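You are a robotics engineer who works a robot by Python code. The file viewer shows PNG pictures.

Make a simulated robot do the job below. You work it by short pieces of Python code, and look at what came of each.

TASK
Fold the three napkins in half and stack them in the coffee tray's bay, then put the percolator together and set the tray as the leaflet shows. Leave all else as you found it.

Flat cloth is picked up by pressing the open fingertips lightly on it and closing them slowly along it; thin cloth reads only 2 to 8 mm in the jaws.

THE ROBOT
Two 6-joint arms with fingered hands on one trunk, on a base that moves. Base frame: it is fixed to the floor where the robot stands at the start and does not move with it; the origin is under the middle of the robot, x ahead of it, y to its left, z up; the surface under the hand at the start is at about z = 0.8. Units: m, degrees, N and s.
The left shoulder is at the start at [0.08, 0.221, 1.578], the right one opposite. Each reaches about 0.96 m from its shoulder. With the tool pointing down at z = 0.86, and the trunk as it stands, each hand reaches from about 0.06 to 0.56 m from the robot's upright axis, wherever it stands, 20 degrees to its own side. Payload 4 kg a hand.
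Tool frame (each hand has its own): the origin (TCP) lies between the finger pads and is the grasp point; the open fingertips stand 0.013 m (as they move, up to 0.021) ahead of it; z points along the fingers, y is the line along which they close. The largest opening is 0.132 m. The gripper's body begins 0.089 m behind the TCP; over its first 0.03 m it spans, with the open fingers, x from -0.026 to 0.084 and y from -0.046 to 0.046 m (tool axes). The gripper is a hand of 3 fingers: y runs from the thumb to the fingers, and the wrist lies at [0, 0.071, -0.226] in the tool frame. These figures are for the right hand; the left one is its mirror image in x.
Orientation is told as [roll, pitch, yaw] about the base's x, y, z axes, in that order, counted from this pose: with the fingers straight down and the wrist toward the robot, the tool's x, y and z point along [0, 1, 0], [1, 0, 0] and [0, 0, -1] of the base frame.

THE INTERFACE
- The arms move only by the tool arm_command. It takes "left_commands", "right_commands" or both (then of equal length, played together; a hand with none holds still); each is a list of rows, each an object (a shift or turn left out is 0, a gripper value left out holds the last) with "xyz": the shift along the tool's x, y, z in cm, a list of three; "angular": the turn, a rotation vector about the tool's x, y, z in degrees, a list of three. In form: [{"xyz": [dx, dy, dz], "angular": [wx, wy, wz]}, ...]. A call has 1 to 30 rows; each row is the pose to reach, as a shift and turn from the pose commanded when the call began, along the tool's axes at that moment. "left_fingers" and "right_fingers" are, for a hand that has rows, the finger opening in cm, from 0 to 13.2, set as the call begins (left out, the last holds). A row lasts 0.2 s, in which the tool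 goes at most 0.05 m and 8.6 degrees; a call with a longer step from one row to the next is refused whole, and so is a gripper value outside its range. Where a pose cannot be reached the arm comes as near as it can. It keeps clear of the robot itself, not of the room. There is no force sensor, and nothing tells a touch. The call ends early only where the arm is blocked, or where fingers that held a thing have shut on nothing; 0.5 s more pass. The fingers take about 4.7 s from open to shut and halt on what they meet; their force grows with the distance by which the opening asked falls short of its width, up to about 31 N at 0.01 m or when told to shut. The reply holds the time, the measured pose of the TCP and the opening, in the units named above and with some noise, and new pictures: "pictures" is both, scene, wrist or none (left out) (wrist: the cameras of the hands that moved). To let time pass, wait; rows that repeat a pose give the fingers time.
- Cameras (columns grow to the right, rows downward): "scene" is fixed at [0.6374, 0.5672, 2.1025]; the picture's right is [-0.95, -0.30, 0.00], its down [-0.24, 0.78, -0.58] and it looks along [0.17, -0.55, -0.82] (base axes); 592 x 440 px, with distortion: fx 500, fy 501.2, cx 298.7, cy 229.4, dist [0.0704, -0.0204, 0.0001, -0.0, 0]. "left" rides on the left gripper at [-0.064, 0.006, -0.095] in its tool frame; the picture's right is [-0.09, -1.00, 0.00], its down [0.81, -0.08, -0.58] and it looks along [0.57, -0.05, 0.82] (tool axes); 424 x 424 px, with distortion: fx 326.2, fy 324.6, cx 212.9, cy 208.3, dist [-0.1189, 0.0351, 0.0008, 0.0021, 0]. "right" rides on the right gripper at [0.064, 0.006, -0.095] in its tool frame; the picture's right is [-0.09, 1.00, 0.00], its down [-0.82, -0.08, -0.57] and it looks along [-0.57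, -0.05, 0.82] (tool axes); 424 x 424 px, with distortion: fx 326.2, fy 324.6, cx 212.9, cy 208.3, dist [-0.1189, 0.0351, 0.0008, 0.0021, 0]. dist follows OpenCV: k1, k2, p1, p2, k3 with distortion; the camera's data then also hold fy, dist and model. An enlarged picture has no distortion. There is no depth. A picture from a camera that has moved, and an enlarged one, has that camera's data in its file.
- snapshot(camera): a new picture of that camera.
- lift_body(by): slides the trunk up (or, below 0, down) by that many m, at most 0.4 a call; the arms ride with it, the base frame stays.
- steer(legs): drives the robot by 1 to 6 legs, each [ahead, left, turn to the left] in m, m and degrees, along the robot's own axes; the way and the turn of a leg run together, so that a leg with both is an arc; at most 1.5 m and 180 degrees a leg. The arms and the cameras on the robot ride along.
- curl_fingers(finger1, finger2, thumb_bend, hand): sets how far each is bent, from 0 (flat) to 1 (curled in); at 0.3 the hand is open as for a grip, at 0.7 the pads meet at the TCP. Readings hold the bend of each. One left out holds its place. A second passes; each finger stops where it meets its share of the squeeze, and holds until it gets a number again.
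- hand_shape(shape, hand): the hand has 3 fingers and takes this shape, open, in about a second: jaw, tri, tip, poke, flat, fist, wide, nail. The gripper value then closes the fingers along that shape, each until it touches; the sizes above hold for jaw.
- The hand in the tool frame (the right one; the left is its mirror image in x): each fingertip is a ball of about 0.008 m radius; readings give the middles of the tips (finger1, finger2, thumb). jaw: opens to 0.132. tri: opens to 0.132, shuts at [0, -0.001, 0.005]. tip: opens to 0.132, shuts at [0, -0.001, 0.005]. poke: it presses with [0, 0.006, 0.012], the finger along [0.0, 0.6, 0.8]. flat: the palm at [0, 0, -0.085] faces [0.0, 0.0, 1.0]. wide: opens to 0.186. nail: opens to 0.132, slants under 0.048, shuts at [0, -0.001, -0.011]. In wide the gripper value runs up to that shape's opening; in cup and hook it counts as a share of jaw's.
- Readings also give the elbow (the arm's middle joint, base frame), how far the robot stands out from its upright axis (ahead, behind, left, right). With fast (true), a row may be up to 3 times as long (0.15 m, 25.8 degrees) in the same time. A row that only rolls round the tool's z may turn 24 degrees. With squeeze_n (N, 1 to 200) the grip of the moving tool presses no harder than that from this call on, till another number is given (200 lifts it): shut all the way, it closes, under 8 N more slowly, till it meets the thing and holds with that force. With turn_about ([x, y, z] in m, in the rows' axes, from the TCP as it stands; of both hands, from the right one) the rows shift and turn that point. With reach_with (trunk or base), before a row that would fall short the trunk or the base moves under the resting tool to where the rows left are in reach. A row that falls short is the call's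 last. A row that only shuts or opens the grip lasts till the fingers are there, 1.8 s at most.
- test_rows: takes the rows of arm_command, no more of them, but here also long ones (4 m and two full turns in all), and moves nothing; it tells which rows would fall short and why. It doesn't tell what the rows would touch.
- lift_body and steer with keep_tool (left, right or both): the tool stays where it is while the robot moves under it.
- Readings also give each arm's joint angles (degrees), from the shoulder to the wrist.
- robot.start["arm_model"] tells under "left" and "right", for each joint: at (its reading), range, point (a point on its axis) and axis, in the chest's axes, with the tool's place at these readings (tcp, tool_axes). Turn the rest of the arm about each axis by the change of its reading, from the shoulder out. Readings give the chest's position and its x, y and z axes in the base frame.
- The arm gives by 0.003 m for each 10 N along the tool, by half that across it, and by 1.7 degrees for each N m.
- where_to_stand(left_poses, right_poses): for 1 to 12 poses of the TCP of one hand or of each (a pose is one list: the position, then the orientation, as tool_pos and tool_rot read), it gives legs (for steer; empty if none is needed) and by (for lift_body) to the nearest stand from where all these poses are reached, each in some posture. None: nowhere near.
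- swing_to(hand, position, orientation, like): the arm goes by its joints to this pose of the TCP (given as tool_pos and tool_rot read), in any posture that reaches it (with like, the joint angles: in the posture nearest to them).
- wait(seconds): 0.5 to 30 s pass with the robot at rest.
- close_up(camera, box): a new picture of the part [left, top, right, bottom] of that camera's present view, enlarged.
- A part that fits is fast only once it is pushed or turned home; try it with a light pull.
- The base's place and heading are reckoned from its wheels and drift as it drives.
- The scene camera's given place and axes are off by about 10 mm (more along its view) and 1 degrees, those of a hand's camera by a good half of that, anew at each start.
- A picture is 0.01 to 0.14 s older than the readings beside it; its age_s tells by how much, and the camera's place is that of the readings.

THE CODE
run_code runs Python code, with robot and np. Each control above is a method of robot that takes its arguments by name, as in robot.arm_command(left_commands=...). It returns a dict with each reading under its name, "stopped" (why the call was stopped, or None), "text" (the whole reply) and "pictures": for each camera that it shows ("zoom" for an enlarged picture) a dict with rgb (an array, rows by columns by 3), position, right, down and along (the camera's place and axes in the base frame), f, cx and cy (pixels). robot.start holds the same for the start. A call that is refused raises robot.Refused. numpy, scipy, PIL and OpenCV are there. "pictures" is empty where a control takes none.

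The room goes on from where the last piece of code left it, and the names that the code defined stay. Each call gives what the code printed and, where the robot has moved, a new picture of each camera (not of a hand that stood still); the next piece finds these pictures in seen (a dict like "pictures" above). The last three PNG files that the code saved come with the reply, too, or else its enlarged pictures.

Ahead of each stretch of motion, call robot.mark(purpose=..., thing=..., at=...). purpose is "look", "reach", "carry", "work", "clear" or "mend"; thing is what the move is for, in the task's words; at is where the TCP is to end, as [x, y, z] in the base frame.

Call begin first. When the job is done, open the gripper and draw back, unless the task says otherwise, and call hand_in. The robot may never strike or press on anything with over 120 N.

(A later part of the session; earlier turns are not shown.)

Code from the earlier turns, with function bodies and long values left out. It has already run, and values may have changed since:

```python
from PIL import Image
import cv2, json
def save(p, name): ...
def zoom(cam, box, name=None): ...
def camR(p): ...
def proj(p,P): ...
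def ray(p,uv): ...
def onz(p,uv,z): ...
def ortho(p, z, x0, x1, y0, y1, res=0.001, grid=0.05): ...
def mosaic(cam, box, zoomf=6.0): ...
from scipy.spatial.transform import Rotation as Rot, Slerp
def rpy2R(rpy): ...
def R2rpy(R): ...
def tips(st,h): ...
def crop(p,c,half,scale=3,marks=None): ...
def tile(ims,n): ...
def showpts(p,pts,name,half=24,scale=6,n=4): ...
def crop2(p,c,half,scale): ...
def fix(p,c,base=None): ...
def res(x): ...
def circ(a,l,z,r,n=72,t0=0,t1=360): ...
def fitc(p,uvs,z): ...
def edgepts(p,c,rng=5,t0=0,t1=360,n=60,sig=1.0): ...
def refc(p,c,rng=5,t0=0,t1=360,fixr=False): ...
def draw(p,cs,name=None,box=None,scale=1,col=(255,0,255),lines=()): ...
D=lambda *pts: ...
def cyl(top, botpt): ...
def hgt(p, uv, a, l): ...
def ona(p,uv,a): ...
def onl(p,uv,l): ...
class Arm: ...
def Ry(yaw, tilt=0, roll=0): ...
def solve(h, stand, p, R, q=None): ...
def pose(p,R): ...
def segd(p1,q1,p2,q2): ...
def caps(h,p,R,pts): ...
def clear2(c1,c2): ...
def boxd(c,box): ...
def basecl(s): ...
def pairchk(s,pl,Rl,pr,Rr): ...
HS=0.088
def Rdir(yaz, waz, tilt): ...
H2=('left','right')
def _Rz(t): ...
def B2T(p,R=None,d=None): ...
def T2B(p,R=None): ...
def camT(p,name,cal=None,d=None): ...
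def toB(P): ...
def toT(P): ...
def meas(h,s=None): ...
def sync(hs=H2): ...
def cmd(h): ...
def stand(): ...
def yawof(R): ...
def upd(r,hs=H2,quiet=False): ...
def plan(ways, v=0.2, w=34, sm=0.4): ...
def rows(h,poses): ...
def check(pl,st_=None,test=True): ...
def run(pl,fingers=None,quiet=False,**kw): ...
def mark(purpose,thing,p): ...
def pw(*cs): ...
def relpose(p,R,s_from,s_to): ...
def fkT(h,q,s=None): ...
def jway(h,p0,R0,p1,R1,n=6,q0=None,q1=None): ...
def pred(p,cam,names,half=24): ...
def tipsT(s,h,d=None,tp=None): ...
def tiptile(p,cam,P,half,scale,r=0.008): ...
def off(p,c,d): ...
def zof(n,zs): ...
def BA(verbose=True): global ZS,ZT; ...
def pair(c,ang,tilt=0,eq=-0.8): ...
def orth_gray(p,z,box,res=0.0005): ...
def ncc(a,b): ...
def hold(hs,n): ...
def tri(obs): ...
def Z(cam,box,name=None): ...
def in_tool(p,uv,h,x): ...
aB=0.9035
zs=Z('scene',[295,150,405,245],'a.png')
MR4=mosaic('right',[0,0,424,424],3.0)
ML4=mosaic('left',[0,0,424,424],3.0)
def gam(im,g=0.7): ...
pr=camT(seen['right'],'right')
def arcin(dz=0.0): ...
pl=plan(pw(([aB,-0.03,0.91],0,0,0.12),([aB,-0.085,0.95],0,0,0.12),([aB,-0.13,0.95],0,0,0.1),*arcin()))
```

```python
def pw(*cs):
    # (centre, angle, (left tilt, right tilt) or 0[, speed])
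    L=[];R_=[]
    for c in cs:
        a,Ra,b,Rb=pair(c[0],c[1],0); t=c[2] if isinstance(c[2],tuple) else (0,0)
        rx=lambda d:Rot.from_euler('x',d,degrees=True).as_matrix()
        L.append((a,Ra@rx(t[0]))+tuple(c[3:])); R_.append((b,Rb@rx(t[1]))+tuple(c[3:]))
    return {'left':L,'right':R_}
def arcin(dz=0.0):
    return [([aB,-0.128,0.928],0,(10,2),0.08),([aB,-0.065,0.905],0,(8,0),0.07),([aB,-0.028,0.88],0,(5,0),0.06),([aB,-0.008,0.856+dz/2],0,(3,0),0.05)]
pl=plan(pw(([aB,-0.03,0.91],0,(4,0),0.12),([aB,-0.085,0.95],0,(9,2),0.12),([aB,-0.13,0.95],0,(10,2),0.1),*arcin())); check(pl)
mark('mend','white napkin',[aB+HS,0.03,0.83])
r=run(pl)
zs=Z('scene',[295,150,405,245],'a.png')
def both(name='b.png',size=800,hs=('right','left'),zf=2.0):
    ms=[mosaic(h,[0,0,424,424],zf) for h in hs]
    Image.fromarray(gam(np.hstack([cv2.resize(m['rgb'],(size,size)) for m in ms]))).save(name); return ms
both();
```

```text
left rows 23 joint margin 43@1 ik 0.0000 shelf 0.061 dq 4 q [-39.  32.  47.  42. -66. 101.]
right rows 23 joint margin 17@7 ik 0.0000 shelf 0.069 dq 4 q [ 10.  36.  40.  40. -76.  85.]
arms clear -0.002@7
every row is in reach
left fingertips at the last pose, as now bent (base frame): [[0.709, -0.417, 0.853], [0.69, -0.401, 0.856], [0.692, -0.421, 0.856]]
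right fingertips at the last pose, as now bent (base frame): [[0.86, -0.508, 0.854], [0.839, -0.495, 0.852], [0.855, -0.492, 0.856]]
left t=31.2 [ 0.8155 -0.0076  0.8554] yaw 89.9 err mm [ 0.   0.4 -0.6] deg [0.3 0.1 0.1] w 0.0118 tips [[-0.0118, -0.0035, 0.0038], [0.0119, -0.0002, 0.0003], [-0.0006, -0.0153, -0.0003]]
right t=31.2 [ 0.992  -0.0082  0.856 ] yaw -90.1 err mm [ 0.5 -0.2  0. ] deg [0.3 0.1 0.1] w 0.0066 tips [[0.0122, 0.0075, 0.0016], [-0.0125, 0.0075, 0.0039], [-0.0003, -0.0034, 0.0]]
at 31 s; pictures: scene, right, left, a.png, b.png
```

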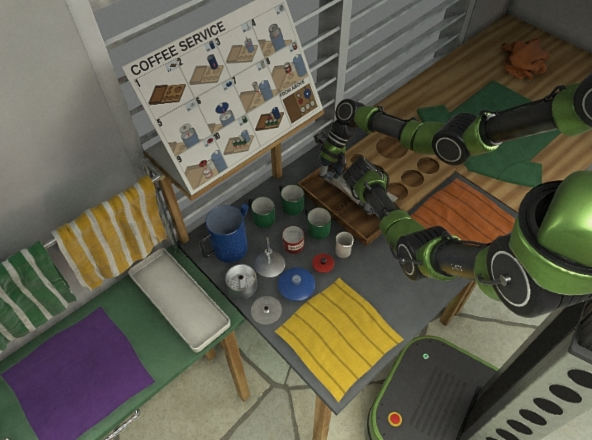

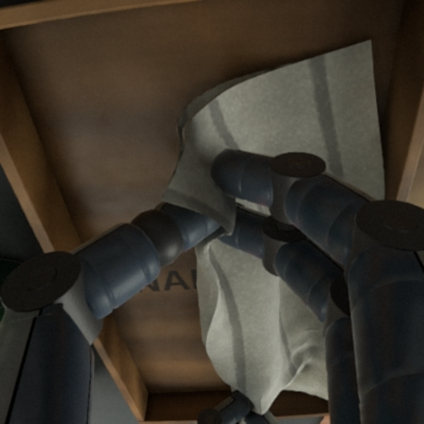

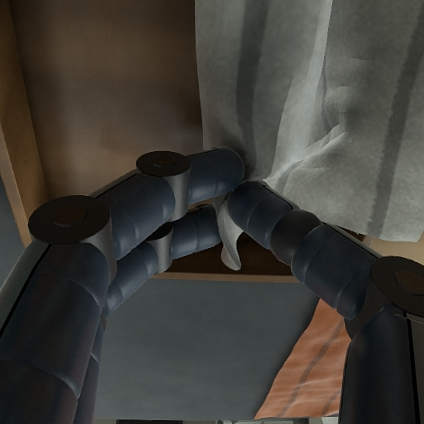

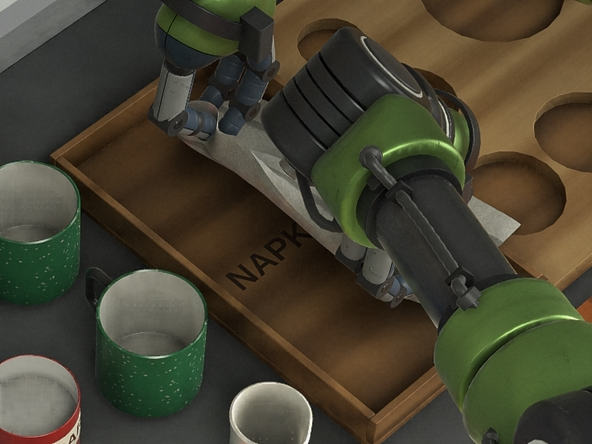

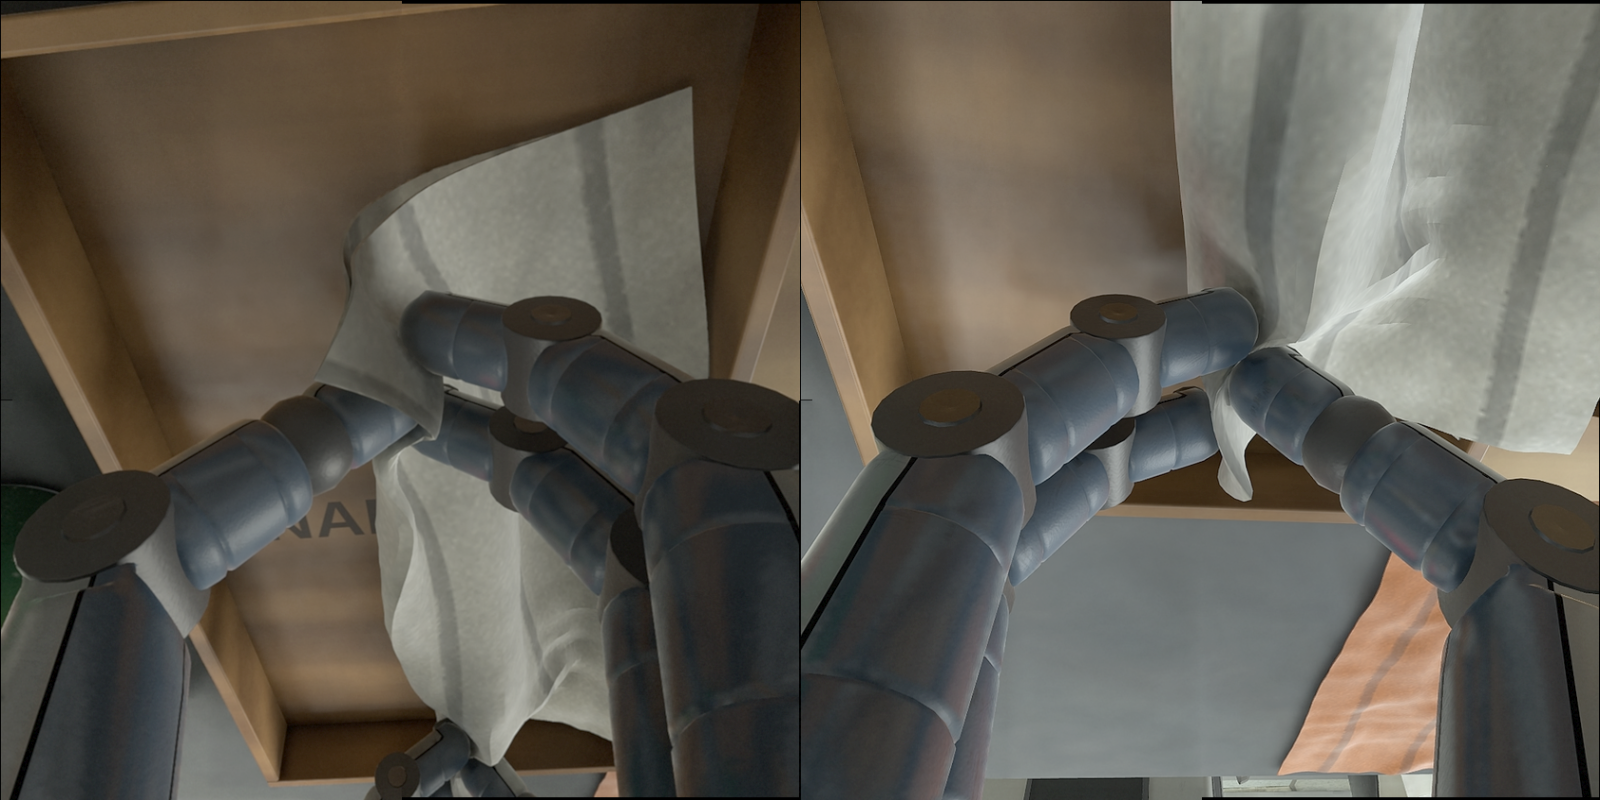

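```python
pl=plan(pw(([aB,0.02,0.838],0,(3,0),0.05),([aB,0.032,0.829],0,(3,0),0.04))); check(pl)
mark('carry','white napkin',pl['right'][-1][0])
r=run(pl)
zs=Z('scene',[295,150,405,245],'a.png'); both();
```

```text
left rows 8 joint margin 43@7 ik 0.0000 shelf 0.084 dq 2 q [-35.  30.  45.  44. -66.  95.]
right rows 8 joint margin 17@7 ik 0.0000 shelf 0.081 dq 4 q [  6.  45.  19.  44. -64.  79.]
arms clear 0.039@0
every row is in reach
left fingertips at the last pose, as now bent (base frame): [[0.728, -0.382, 0.826], [0.709, -0.367, 0.829], [0.712, -0.386, 0.829]]
right fingertips at the last pose, as now bent (base frame): [[0.879, -0.473, 0.827], [0.859, -0.46, 0.825], [0.874, -0.458, 0.829]]
left t=33.9 [0.8158 0.032  0.8285] yaw 89.9 err mm [ 0.3  0.  -0.5] deg [0.3 0.1 0.1] w 0.0118 tips [[-0.0118, -0.0035, 0.0038], [0.0119, -0.0002, 0.0003], [-0.0006, -0.0153, -0.0003]]
right t=33.9 [0.9918 0.0322 0.8286] yaw -90.1 err mm [ 0.3  0.2 -0.4] deg [0.3 0.1 0.1] w 0.0066 tips [[0.0122, 0.0075, 0.0016], [-0.0125, 0.0075, 0.0039], [-0.0003, -0.0034, 0.0]]
at 34 s; pictures: scene, right, left, a.png, b.png
```

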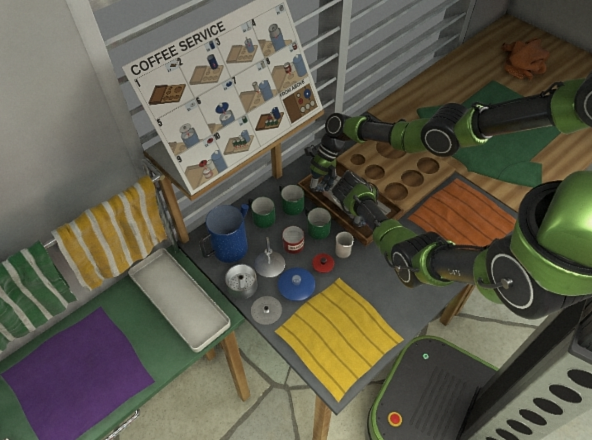

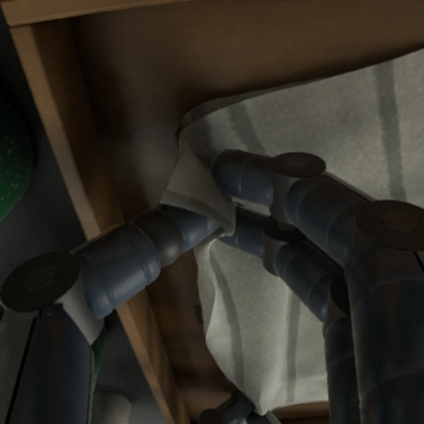

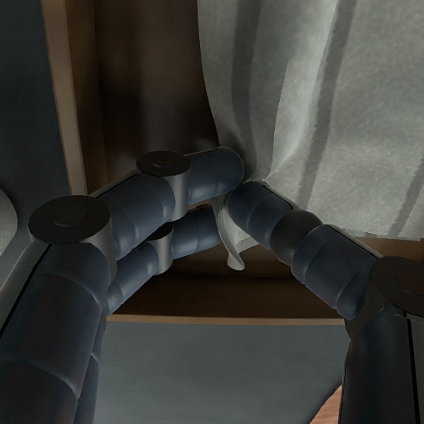

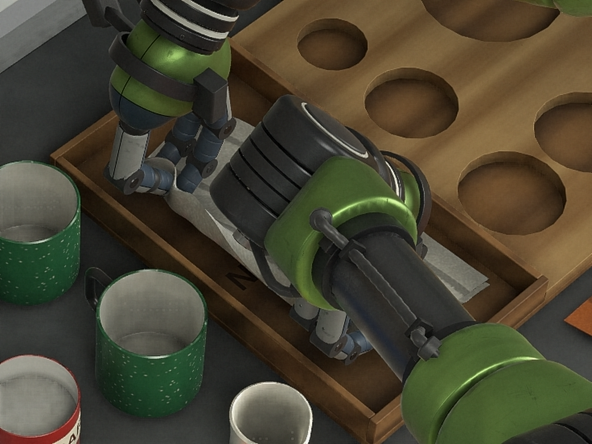

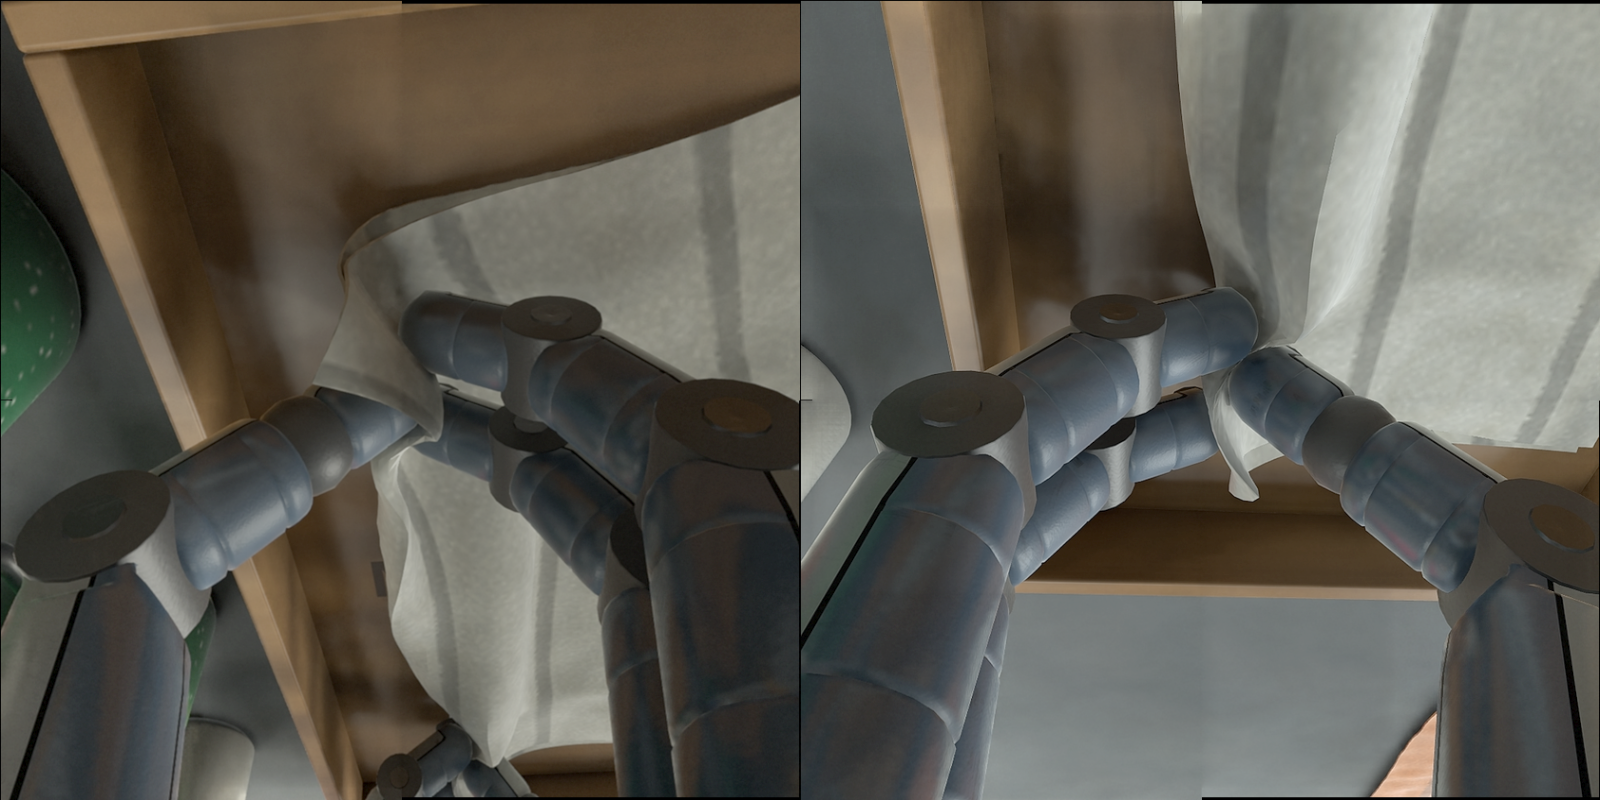

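```python
mark('clear','white napkin',[aB+HS,0.02,0.93])
pl=plan(pw(([aB,0.032,0.836],0,(3,0),0.006)),sm=0.2)
r=run(pl,fingers=3.2)
both('a.png')
pl=plan(pw(([aB,0.036,0.865],0,(3,0),0.04),([aB-0.01,0.03,0.91],0,(0,0),0.1))); r=run(pl)
zs=Z('scene',[295,150,405,245],'c.png'); both();
```

```text
left t=36.7 [0.8162 0.0313 0.8365] yaw 89.9 err mm [ 0.7 -0.7  0.5] deg [0.1 0.  0.1] w 0.0322 tips [[-0.0118, 0.0256, 0.0059], [0.012, 0.0257, 0.0057], [0.0007, -0.0252, 0.0041]]
right t=36.7 [0.9915 0.0322 0.8362] yaw -90.1 err mm [0.  0.2 0.2] deg [0.2 0.1 0.1] w 0.0314 tips [[0.012, 0.0241, 0.0063], [-0.0122, 0.0243, 0.0058], [-0.0001, -0.0254, 0.0035]]
left t=39.7 [0.8058 0.0306 0.9097] yaw 89.9 err mm [ 0.3  0.6 -0.3] deg [0.1 0.1 0.1] w 0.0314 tips [[-0.0114, 0.0233, 0.0064], [0.0124, 0.0234, 0.0052], [0.0007, -0.0252, 0.0041]]
right t=39.7 [0.9816 0.03   0.9102] yaw -90.0 err mm [ 0.1 -0.   0.2] deg [0.2 0.1 0. ] w 0.0314 tips [[0.012, 0.0241, 0.0063], [-0.0122, 0.0243, 0.0058], [-0.0001, -0.0254, 0.0035]]
at 40 s; pictures: scene, right, left, a.png, c.png, b.png
```

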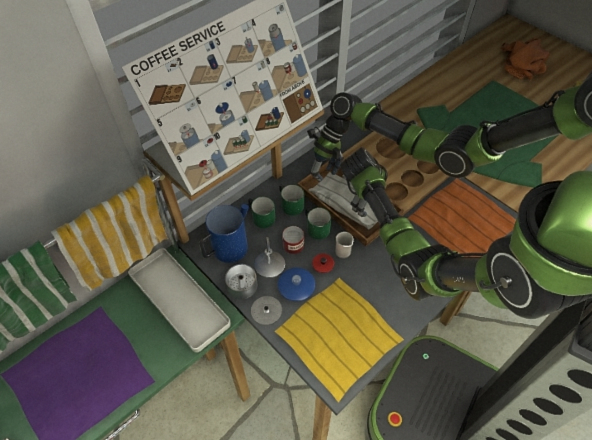

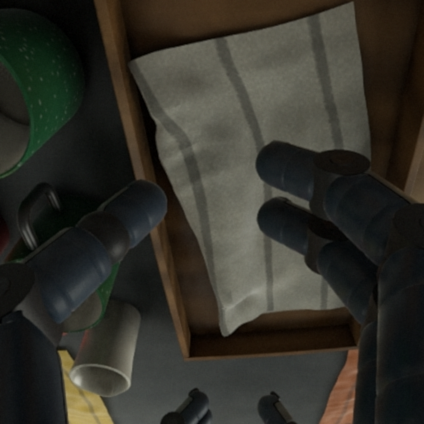

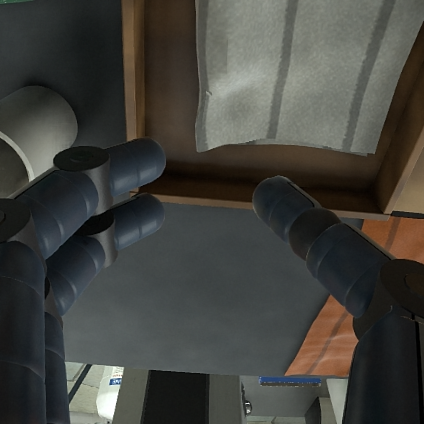

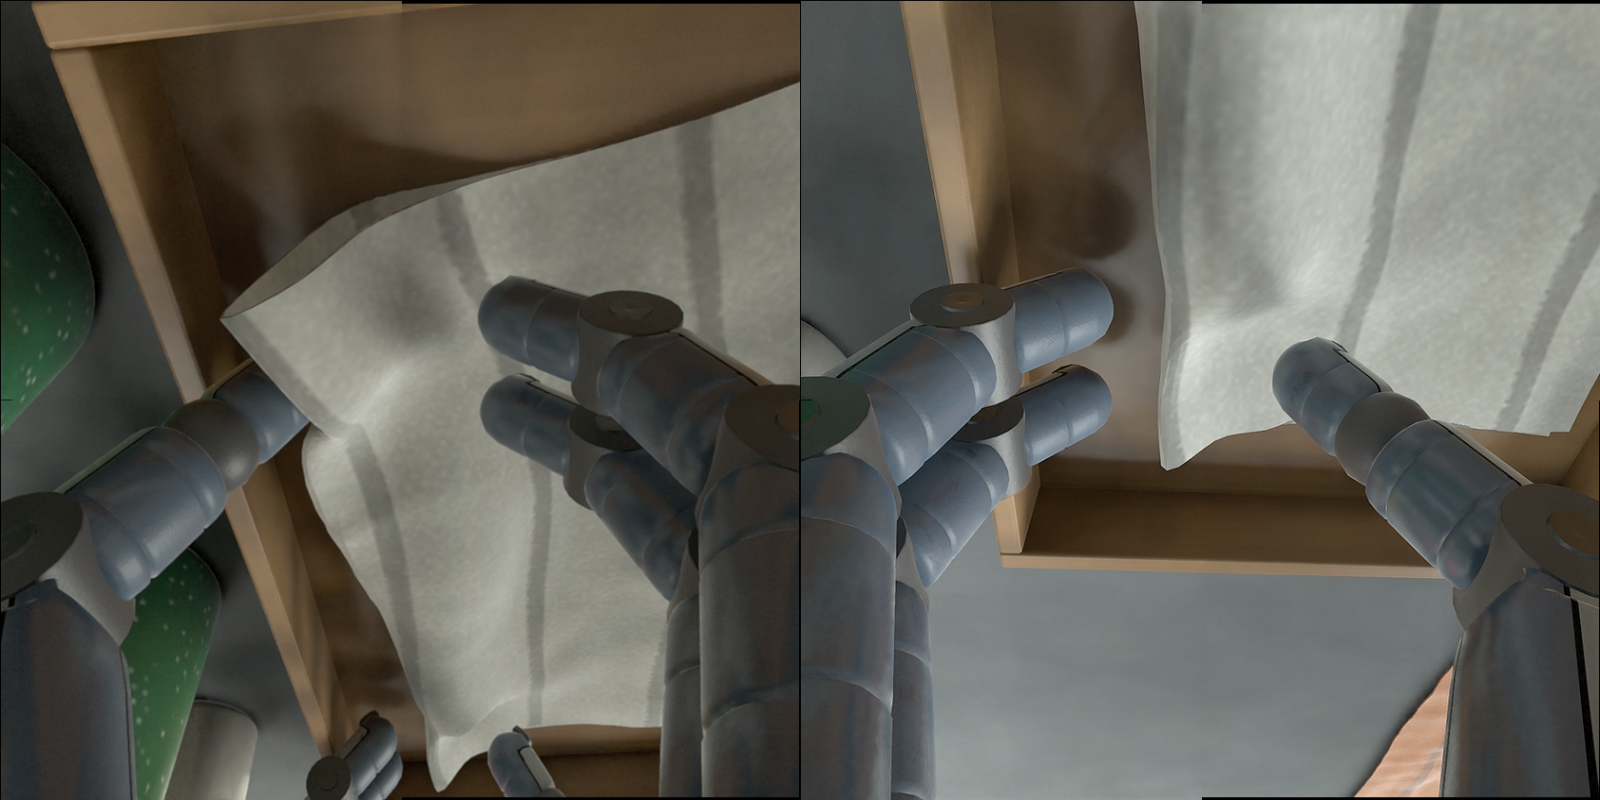

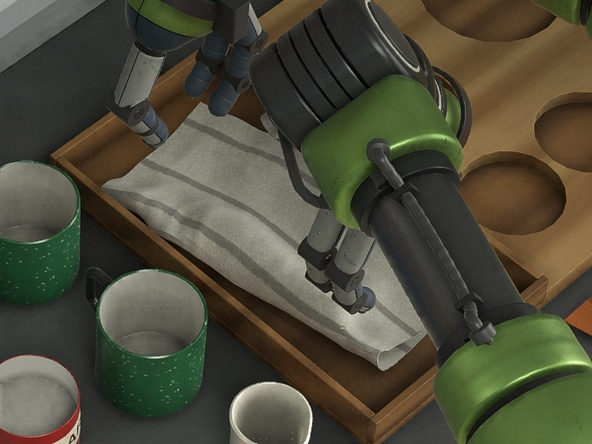

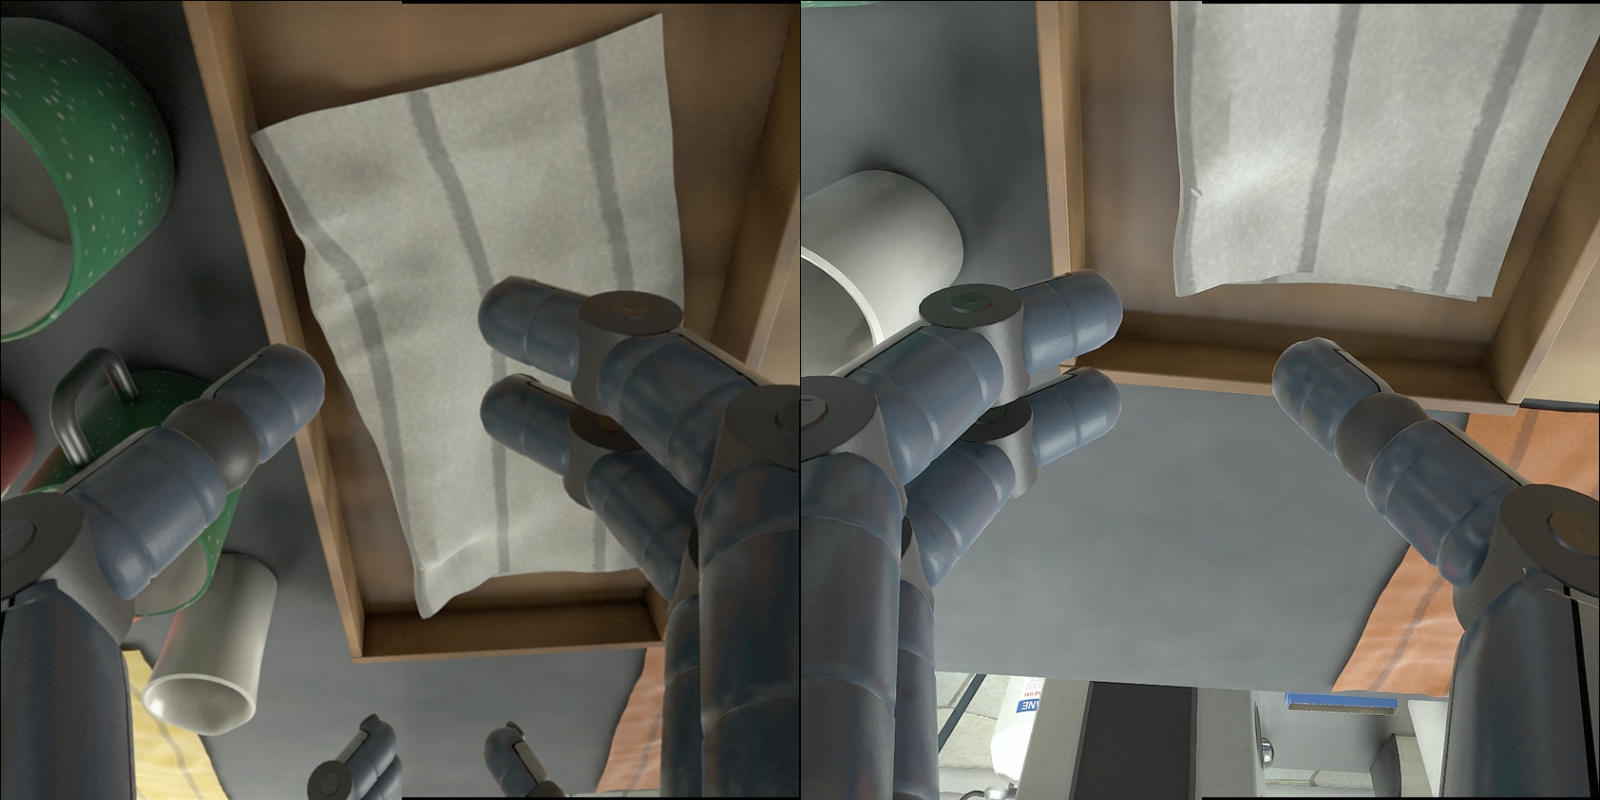

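```python
cY=np.array([0.608,0.3435])
pl=plan(pw(([0.70,0.08,0.915],0,0,0.2),([0.615,0.30,0.875],-0.8,0,0.2),([*cY,0.835],-0.8,0,0.15),([*cY,0.822],-0.8,0,0.06),([*cY,0.8135],-0.8,0,0.02))); check(pl)
mark('reach','yellow napkin',pl['right'][-1][0])
r=run(pl,fingers=6.0)
zs=Z('scene',[295,150,405,245],'c.png')
```

```text
left rows 19 joint margin 10@13 ik 0.0000 shelf 0.078 dq 9 q [  13.  -20.  104.   35. -103.   64.]
right rows 19 joint margin 27@3 ik 0.0000 shelf 0.026 dq 9 q [-41.  19.  60.  28. -49. 134.]
arms clear 0.025@2
every row is in reach
left fingertips at the last pose, as now bent (base frame): [[0.638, 0.059, 0.807], [0.618, 0.071, 0.808], [0.603, 0.023, 0.809]]
right fingertips at the last pose, as now bent (base frame): [[0.767, -0.071, 0.808], [0.746, -0.059, 0.808], [0.781, -0.023, 0.809]]
left t=44.0 [0.5193 0.3464 0.815 ] yaw 89.4 err mm [-0.7  1.7  1.5] deg [ 0.1  0.  -0.2] w 0.0592 tips [[-0.0122, 0.0366, 0.0056], [0.0119, 0.038, 0.0046], [0.0003, -0.0387, 0.0036]]
right t=44.0 [0.6956 0.3438 0.8145] yaw -90.6 err mm [-0.4  1.5  1. ] deg [ 0.   0.1 -0.2] w 0.0587 tips [[0.0118, 0.0362, 0.0055], [-0.0119, 0.0389, 0.0065], [-0.0001, -0.0385, 0.0036]]
at 44 s; pictures: scene, right, left, c.png
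```

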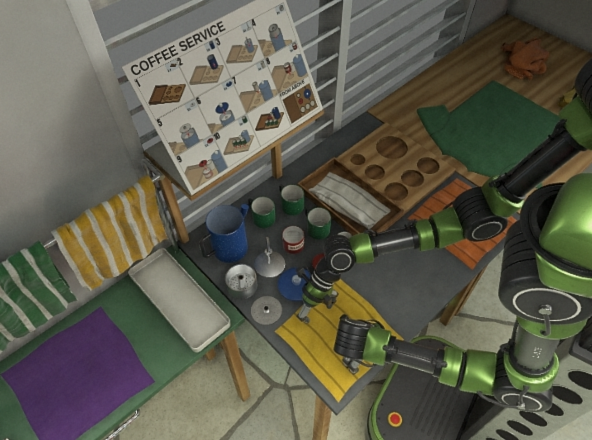

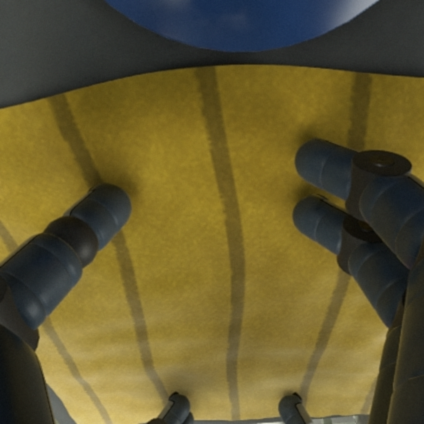

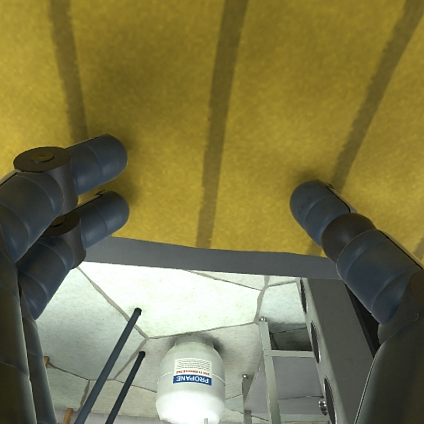

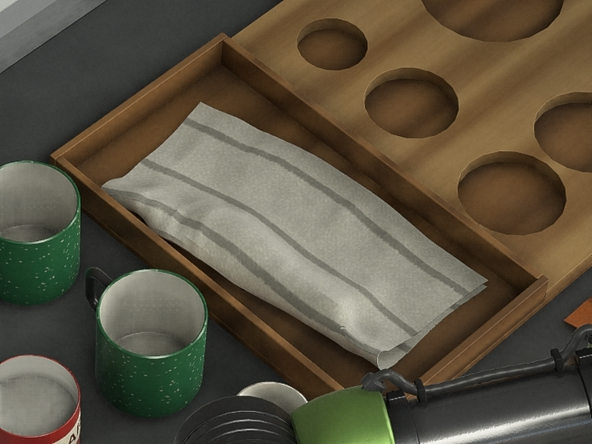

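```python
MT=mosaic('scene',[295,120,440,245])
mark('work','yellow napkin',cmd('right')[0])
r=run(hold(H2,3),fingers=0.0)
both();
pl=plan(pw(([*cY,0.85],-0.8,0,0.06),([0.608,0.325,0.90],-0.8,0,0.12),([0.61,0.2,0.955],-0.5,0,0.15),([0.63,0.08,0.96],0,0,0.18),([0.78,-0.02,0.96],0,(10,2),0.18),([aB,-0.125,0.955],0,(11,3),0.15),*arcin(0.006))); check(pl)
```

```text
left t=47.9 [0.5196 0.3465 0.8138] yaw 89.5 err mm [-0.4  1.8  0.3] deg [-0.   0.  -0.3] w 0.007 tips [[-0.012, -0.0052, 0.0015], [0.0118, -0.0044, 0.0012], [-0.0004, -0.0147, 0.0012]]
right t=47.9 [0.6954 0.3443 0.8153] yaw -90.6 err mm [-0.6  2.1  1.8] deg [-0.1  0.  -0.2] w 0.0 tips [[0.0117, 0.0081, -0.0002], [-0.0116, 0.0067, 0.006], [-0.0008, -0.0053, 0.0039]]
left rows 39 joint margin 5@5 ik 0.0000 shelf 0.069 dq 9 q [-39.  33.  46.  42. -66. 101.]
right rows 39 joint margin 14@21 ik 0.0000 shelf 0.093 dq 7 q [ 10.  37.  39.  40. -76.  85.]
arms clear -0.009@22
every row is in reach
left fingertips at the last pose, as now bent (base frame): [[0.708, -0.418, 0.857], [0.687, -0.406, 0.858], [0.692, -0.421, 0.858]]
right fingertips at the last pose, as now bent (base frame): [[0.86, -0.508, 0.859], [0.84, -0.494, 0.853], [0.856, -0.491, 0.855]]
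at 48 s; pictures: scene, right, left, b.png
```

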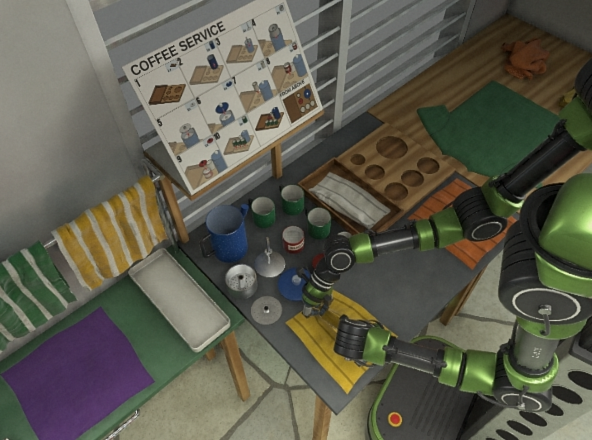

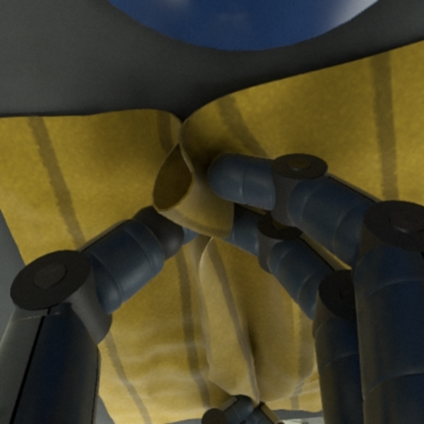

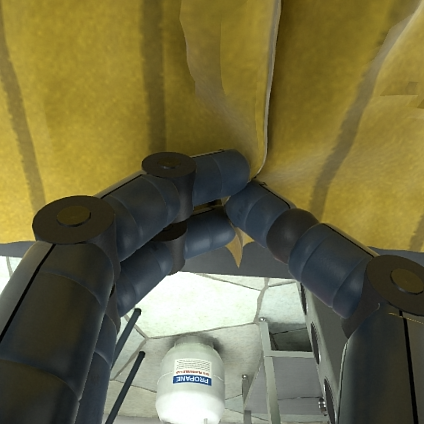

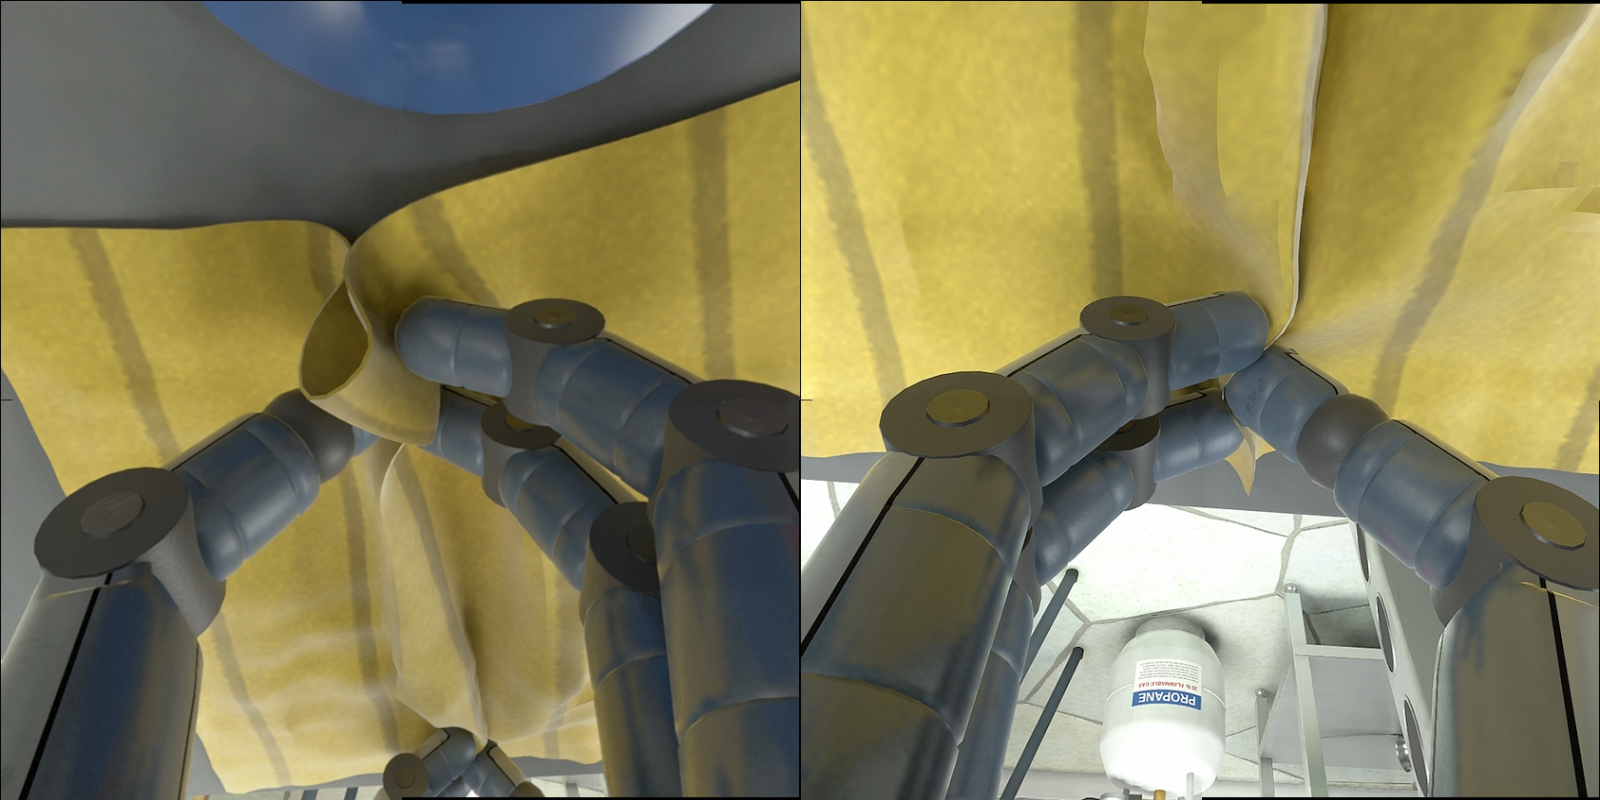

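```python
pl=plan(pw(([*cY,0.85],-0.8,0,0.06),([0.608,0.328,0.905],-0.8,0,0.12),([0.61,0.2,0.955],-0.5,0,0.14),([0.63,0.08,0.96],0,0,0.14)),sm=0.6); check(pl)
mark('carry','yellow napkin',[aB+HS,0.03,0.838])
r=run(pl)
zs=Z('scene',[345,190,475,300],'a.png'); both();
```

```text
left rows 18 joint margin 4@6 ik 0.0000 shelf 0.328 dq 7 q [-47. -13. 123.  32. -87. 127.]
right rows 18 joint margin 24@17 ik 0.0000 shelf 0.158 dq 5 q [-10.  -6. 116.  35. -91. 122.]
arms clear 0.035@17
every row is in reach
left fingertips at the last pose, as now bent (base frame): [[0.513, -0.207, 0.958], [0.493, -0.195, 0.959], [0.498, -0.21, 0.958]]
right fingertips at the last pose, as now bent (base frame): [[0.665, -0.297, 0.96], [0.645, -0.283, 0.954], [0.661, -0.279, 0.956]]
left t=52.0 [0.5421 0.0812 0.9606] yaw 90.0 err mm [0.1 1.2 0.6] deg [-0.1 -0.2  0. ] w 0.007 tips [[-0.012, -0.0052, 0.0015], [0.0118, -0.0044, 0.0012], [-0.0004, -0.0147, 0.0012]]
right t=52.0 [0.7177 0.081  0.9604] yaw -90.1 err mm [-0.3  1.   0.4] deg [0.2 0.1 0.1] w 0.0 tips [[0.0117, 0.0081, -0.0002], [-0.0116, 0.0067, 0.006], [-0.0008, -0.0053, 0.0039]]
at 53 s; pictures: scene, right, left, a.png, b.png
```

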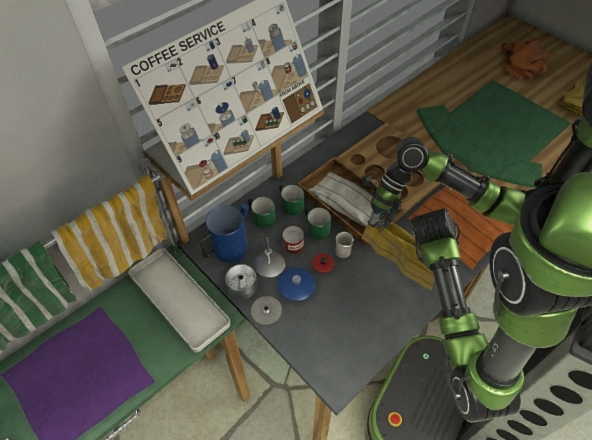

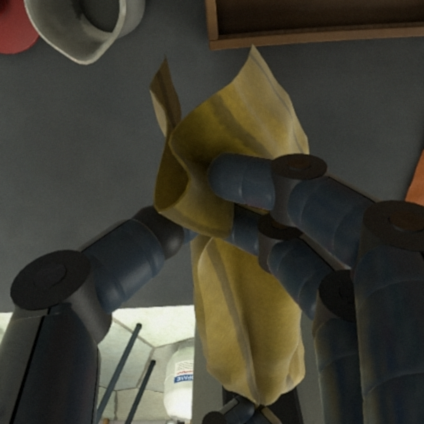

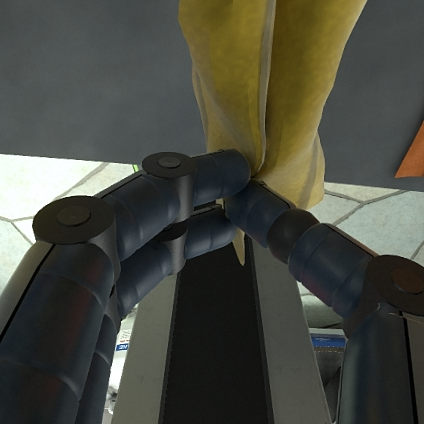

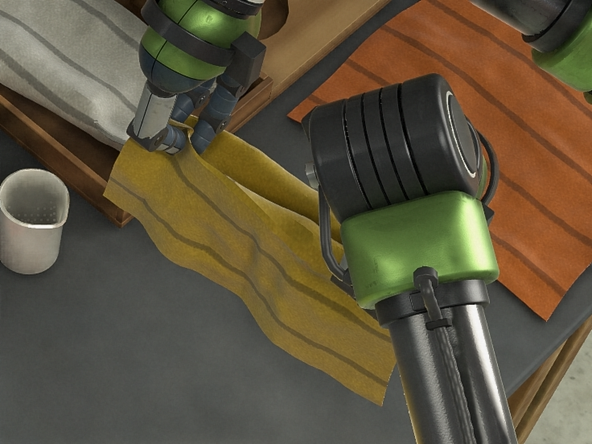

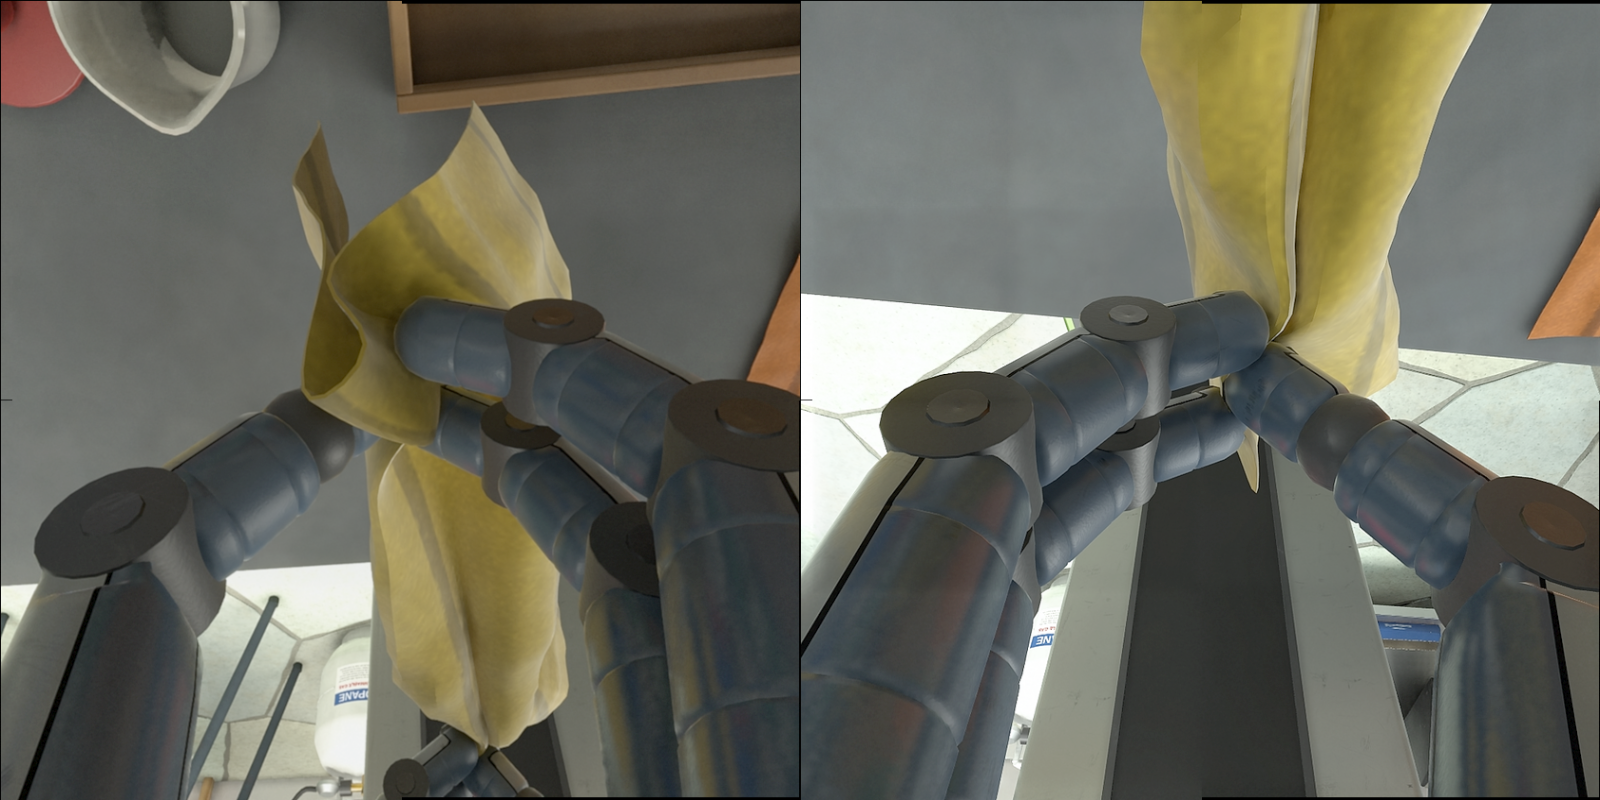

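```python
pl=plan(pw(([0.77,0.0,0.96],0,(11,3),0.2),([aB,-0.125,0.955],0,(12,3),0.17),*arcin(0.008),([aB,0.018,0.845],0,(3,0),0.05),([aB,0.029,0.838],0,(3,0),0.04))); check(pl)
r=run(pl)
zs=Z('scene',[295,150,405,245],'a.png'); both();
```

```text
left rows 30 joint margin 25@0 ik 0.0000 shelf 0.069 dq 10 q [-35.  31.  46.  43. -67.  96.]
right rows 30 joint margin 15@7 ik 0.0000 shelf 0.076 dq 7 q [  6.  43.  25.  43. -67.  82.]
arms clear -0.005@8
every row is in reach
left fingertips at the last pose, as now bent (base frame): [[0.726, -0.386, 0.836], [0.706, -0.374, 0.837], [0.711, -0.389, 0.837]]
right fingertips at the last pose, as now bent (base frame): [[0.878, -0.476, 0.838], [0.858, -0.462, 0.832], [0.874, -0.459, 0.834]]
left t=59.3 [0.8161 0.0289 0.8379] yaw 90.3 err mm [ 0.6 -0.1 -0.1] deg [ 0.2 -0.2 -0.3] w 0.0069 tips [[-0.012, -0.0052, 0.0015], [0.0118, -0.0044, 0.0012], [-0.0003, -0.0143, 0.0013]]
right t=59.3 [0.9924 0.0292 0.8375] yaw -90.0 err mm [ 0.9  0.2 -0.5] deg [0.2 0.1 0. ] w 0.0 tips [[0.0117, 0.0081, -0.0002], [-0.0116, 0.0067, 0.006], [-0.0008, -0.0053, 0.0039]]
at 59 s; pictures: scene, right, left, a.png, b.png
```

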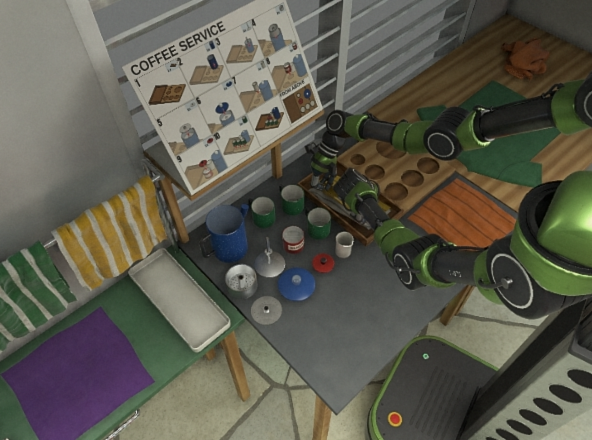

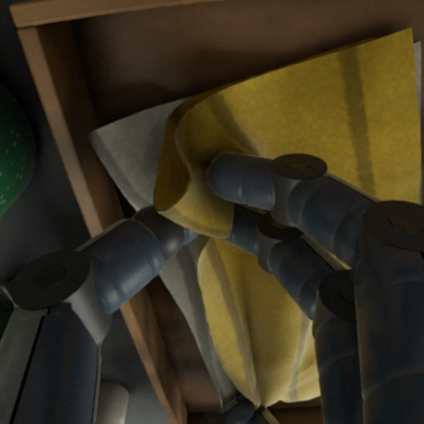

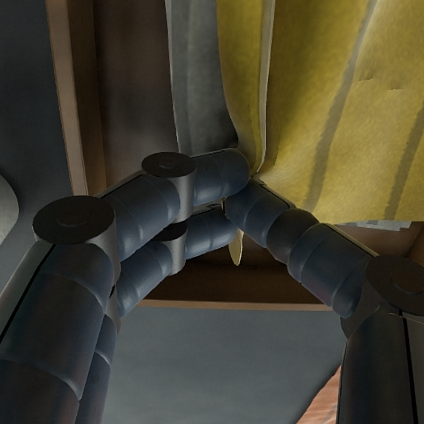

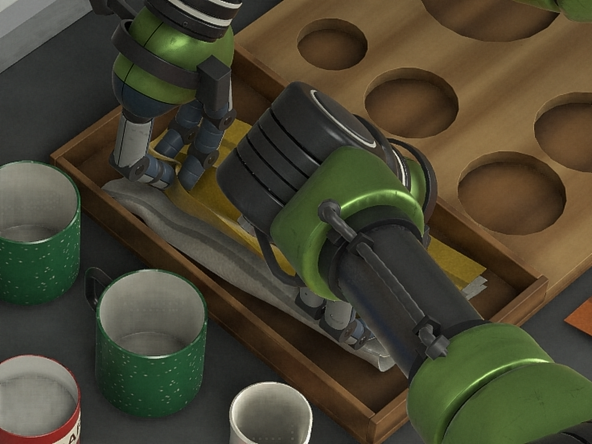

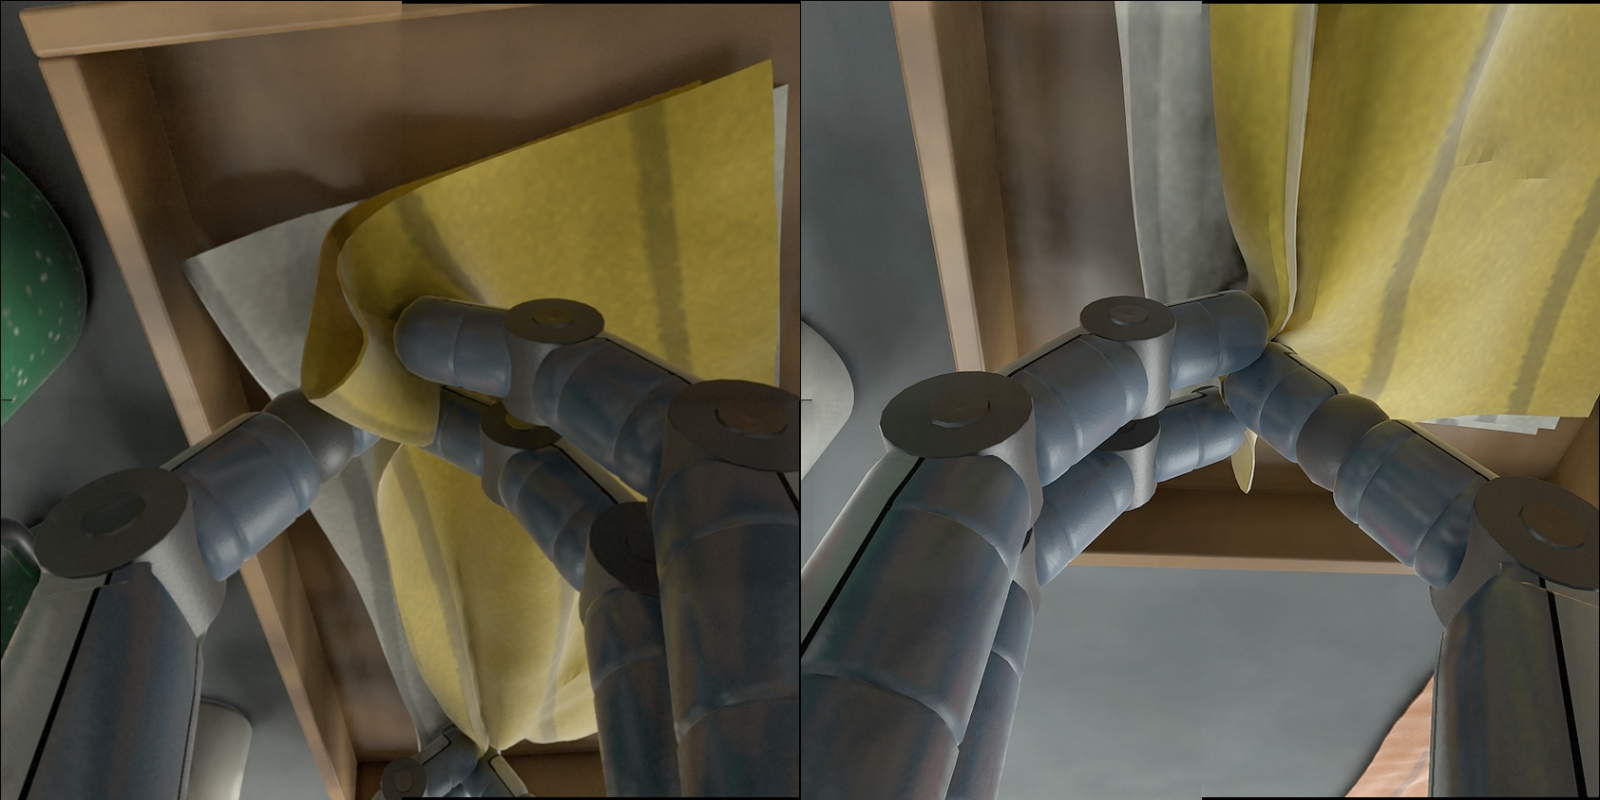

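```python
mark('clear','yellow napkin',[aB+HS-0.01,0.03,0.91])
pl=plan(pw(([aB,0.030,0.843],0,(3,0),0.005),([aB,0.036,0.872],0,(3,0),0.035),([aB-0.01,0.03,0.915],0,(0,0),0.1)))
r=run(pl,fingers=3.2)
zs=Z('scene',[295,150,405,245],'c.png'); both();
```

```text
left t=63.3 [0.8057 0.0306 0.915 ] yaw 90.3 err mm [0.2 0.6 0. ] deg [ 0.2  0.  -0.3] w 0.0323 tips [[-0.0117, 0.0235, 0.0054], [0.0121, 0.0255, 0.0058], [0.0, -0.0256, 0.0042]]
right t=63.3 [0.9822 0.0298 0.9151] yaw -90.0 err mm [ 0.7 -0.2  0.1] deg [0.2 0.1 0. ] w 0.0332 tips [[0.012, 0.0234, 0.0052], [-0.0122, 0.024, 0.0052], [0.0002, -0.0251, 0.0036]]
at 63 s; pictures: scene, right, left, c.png, b.png
```

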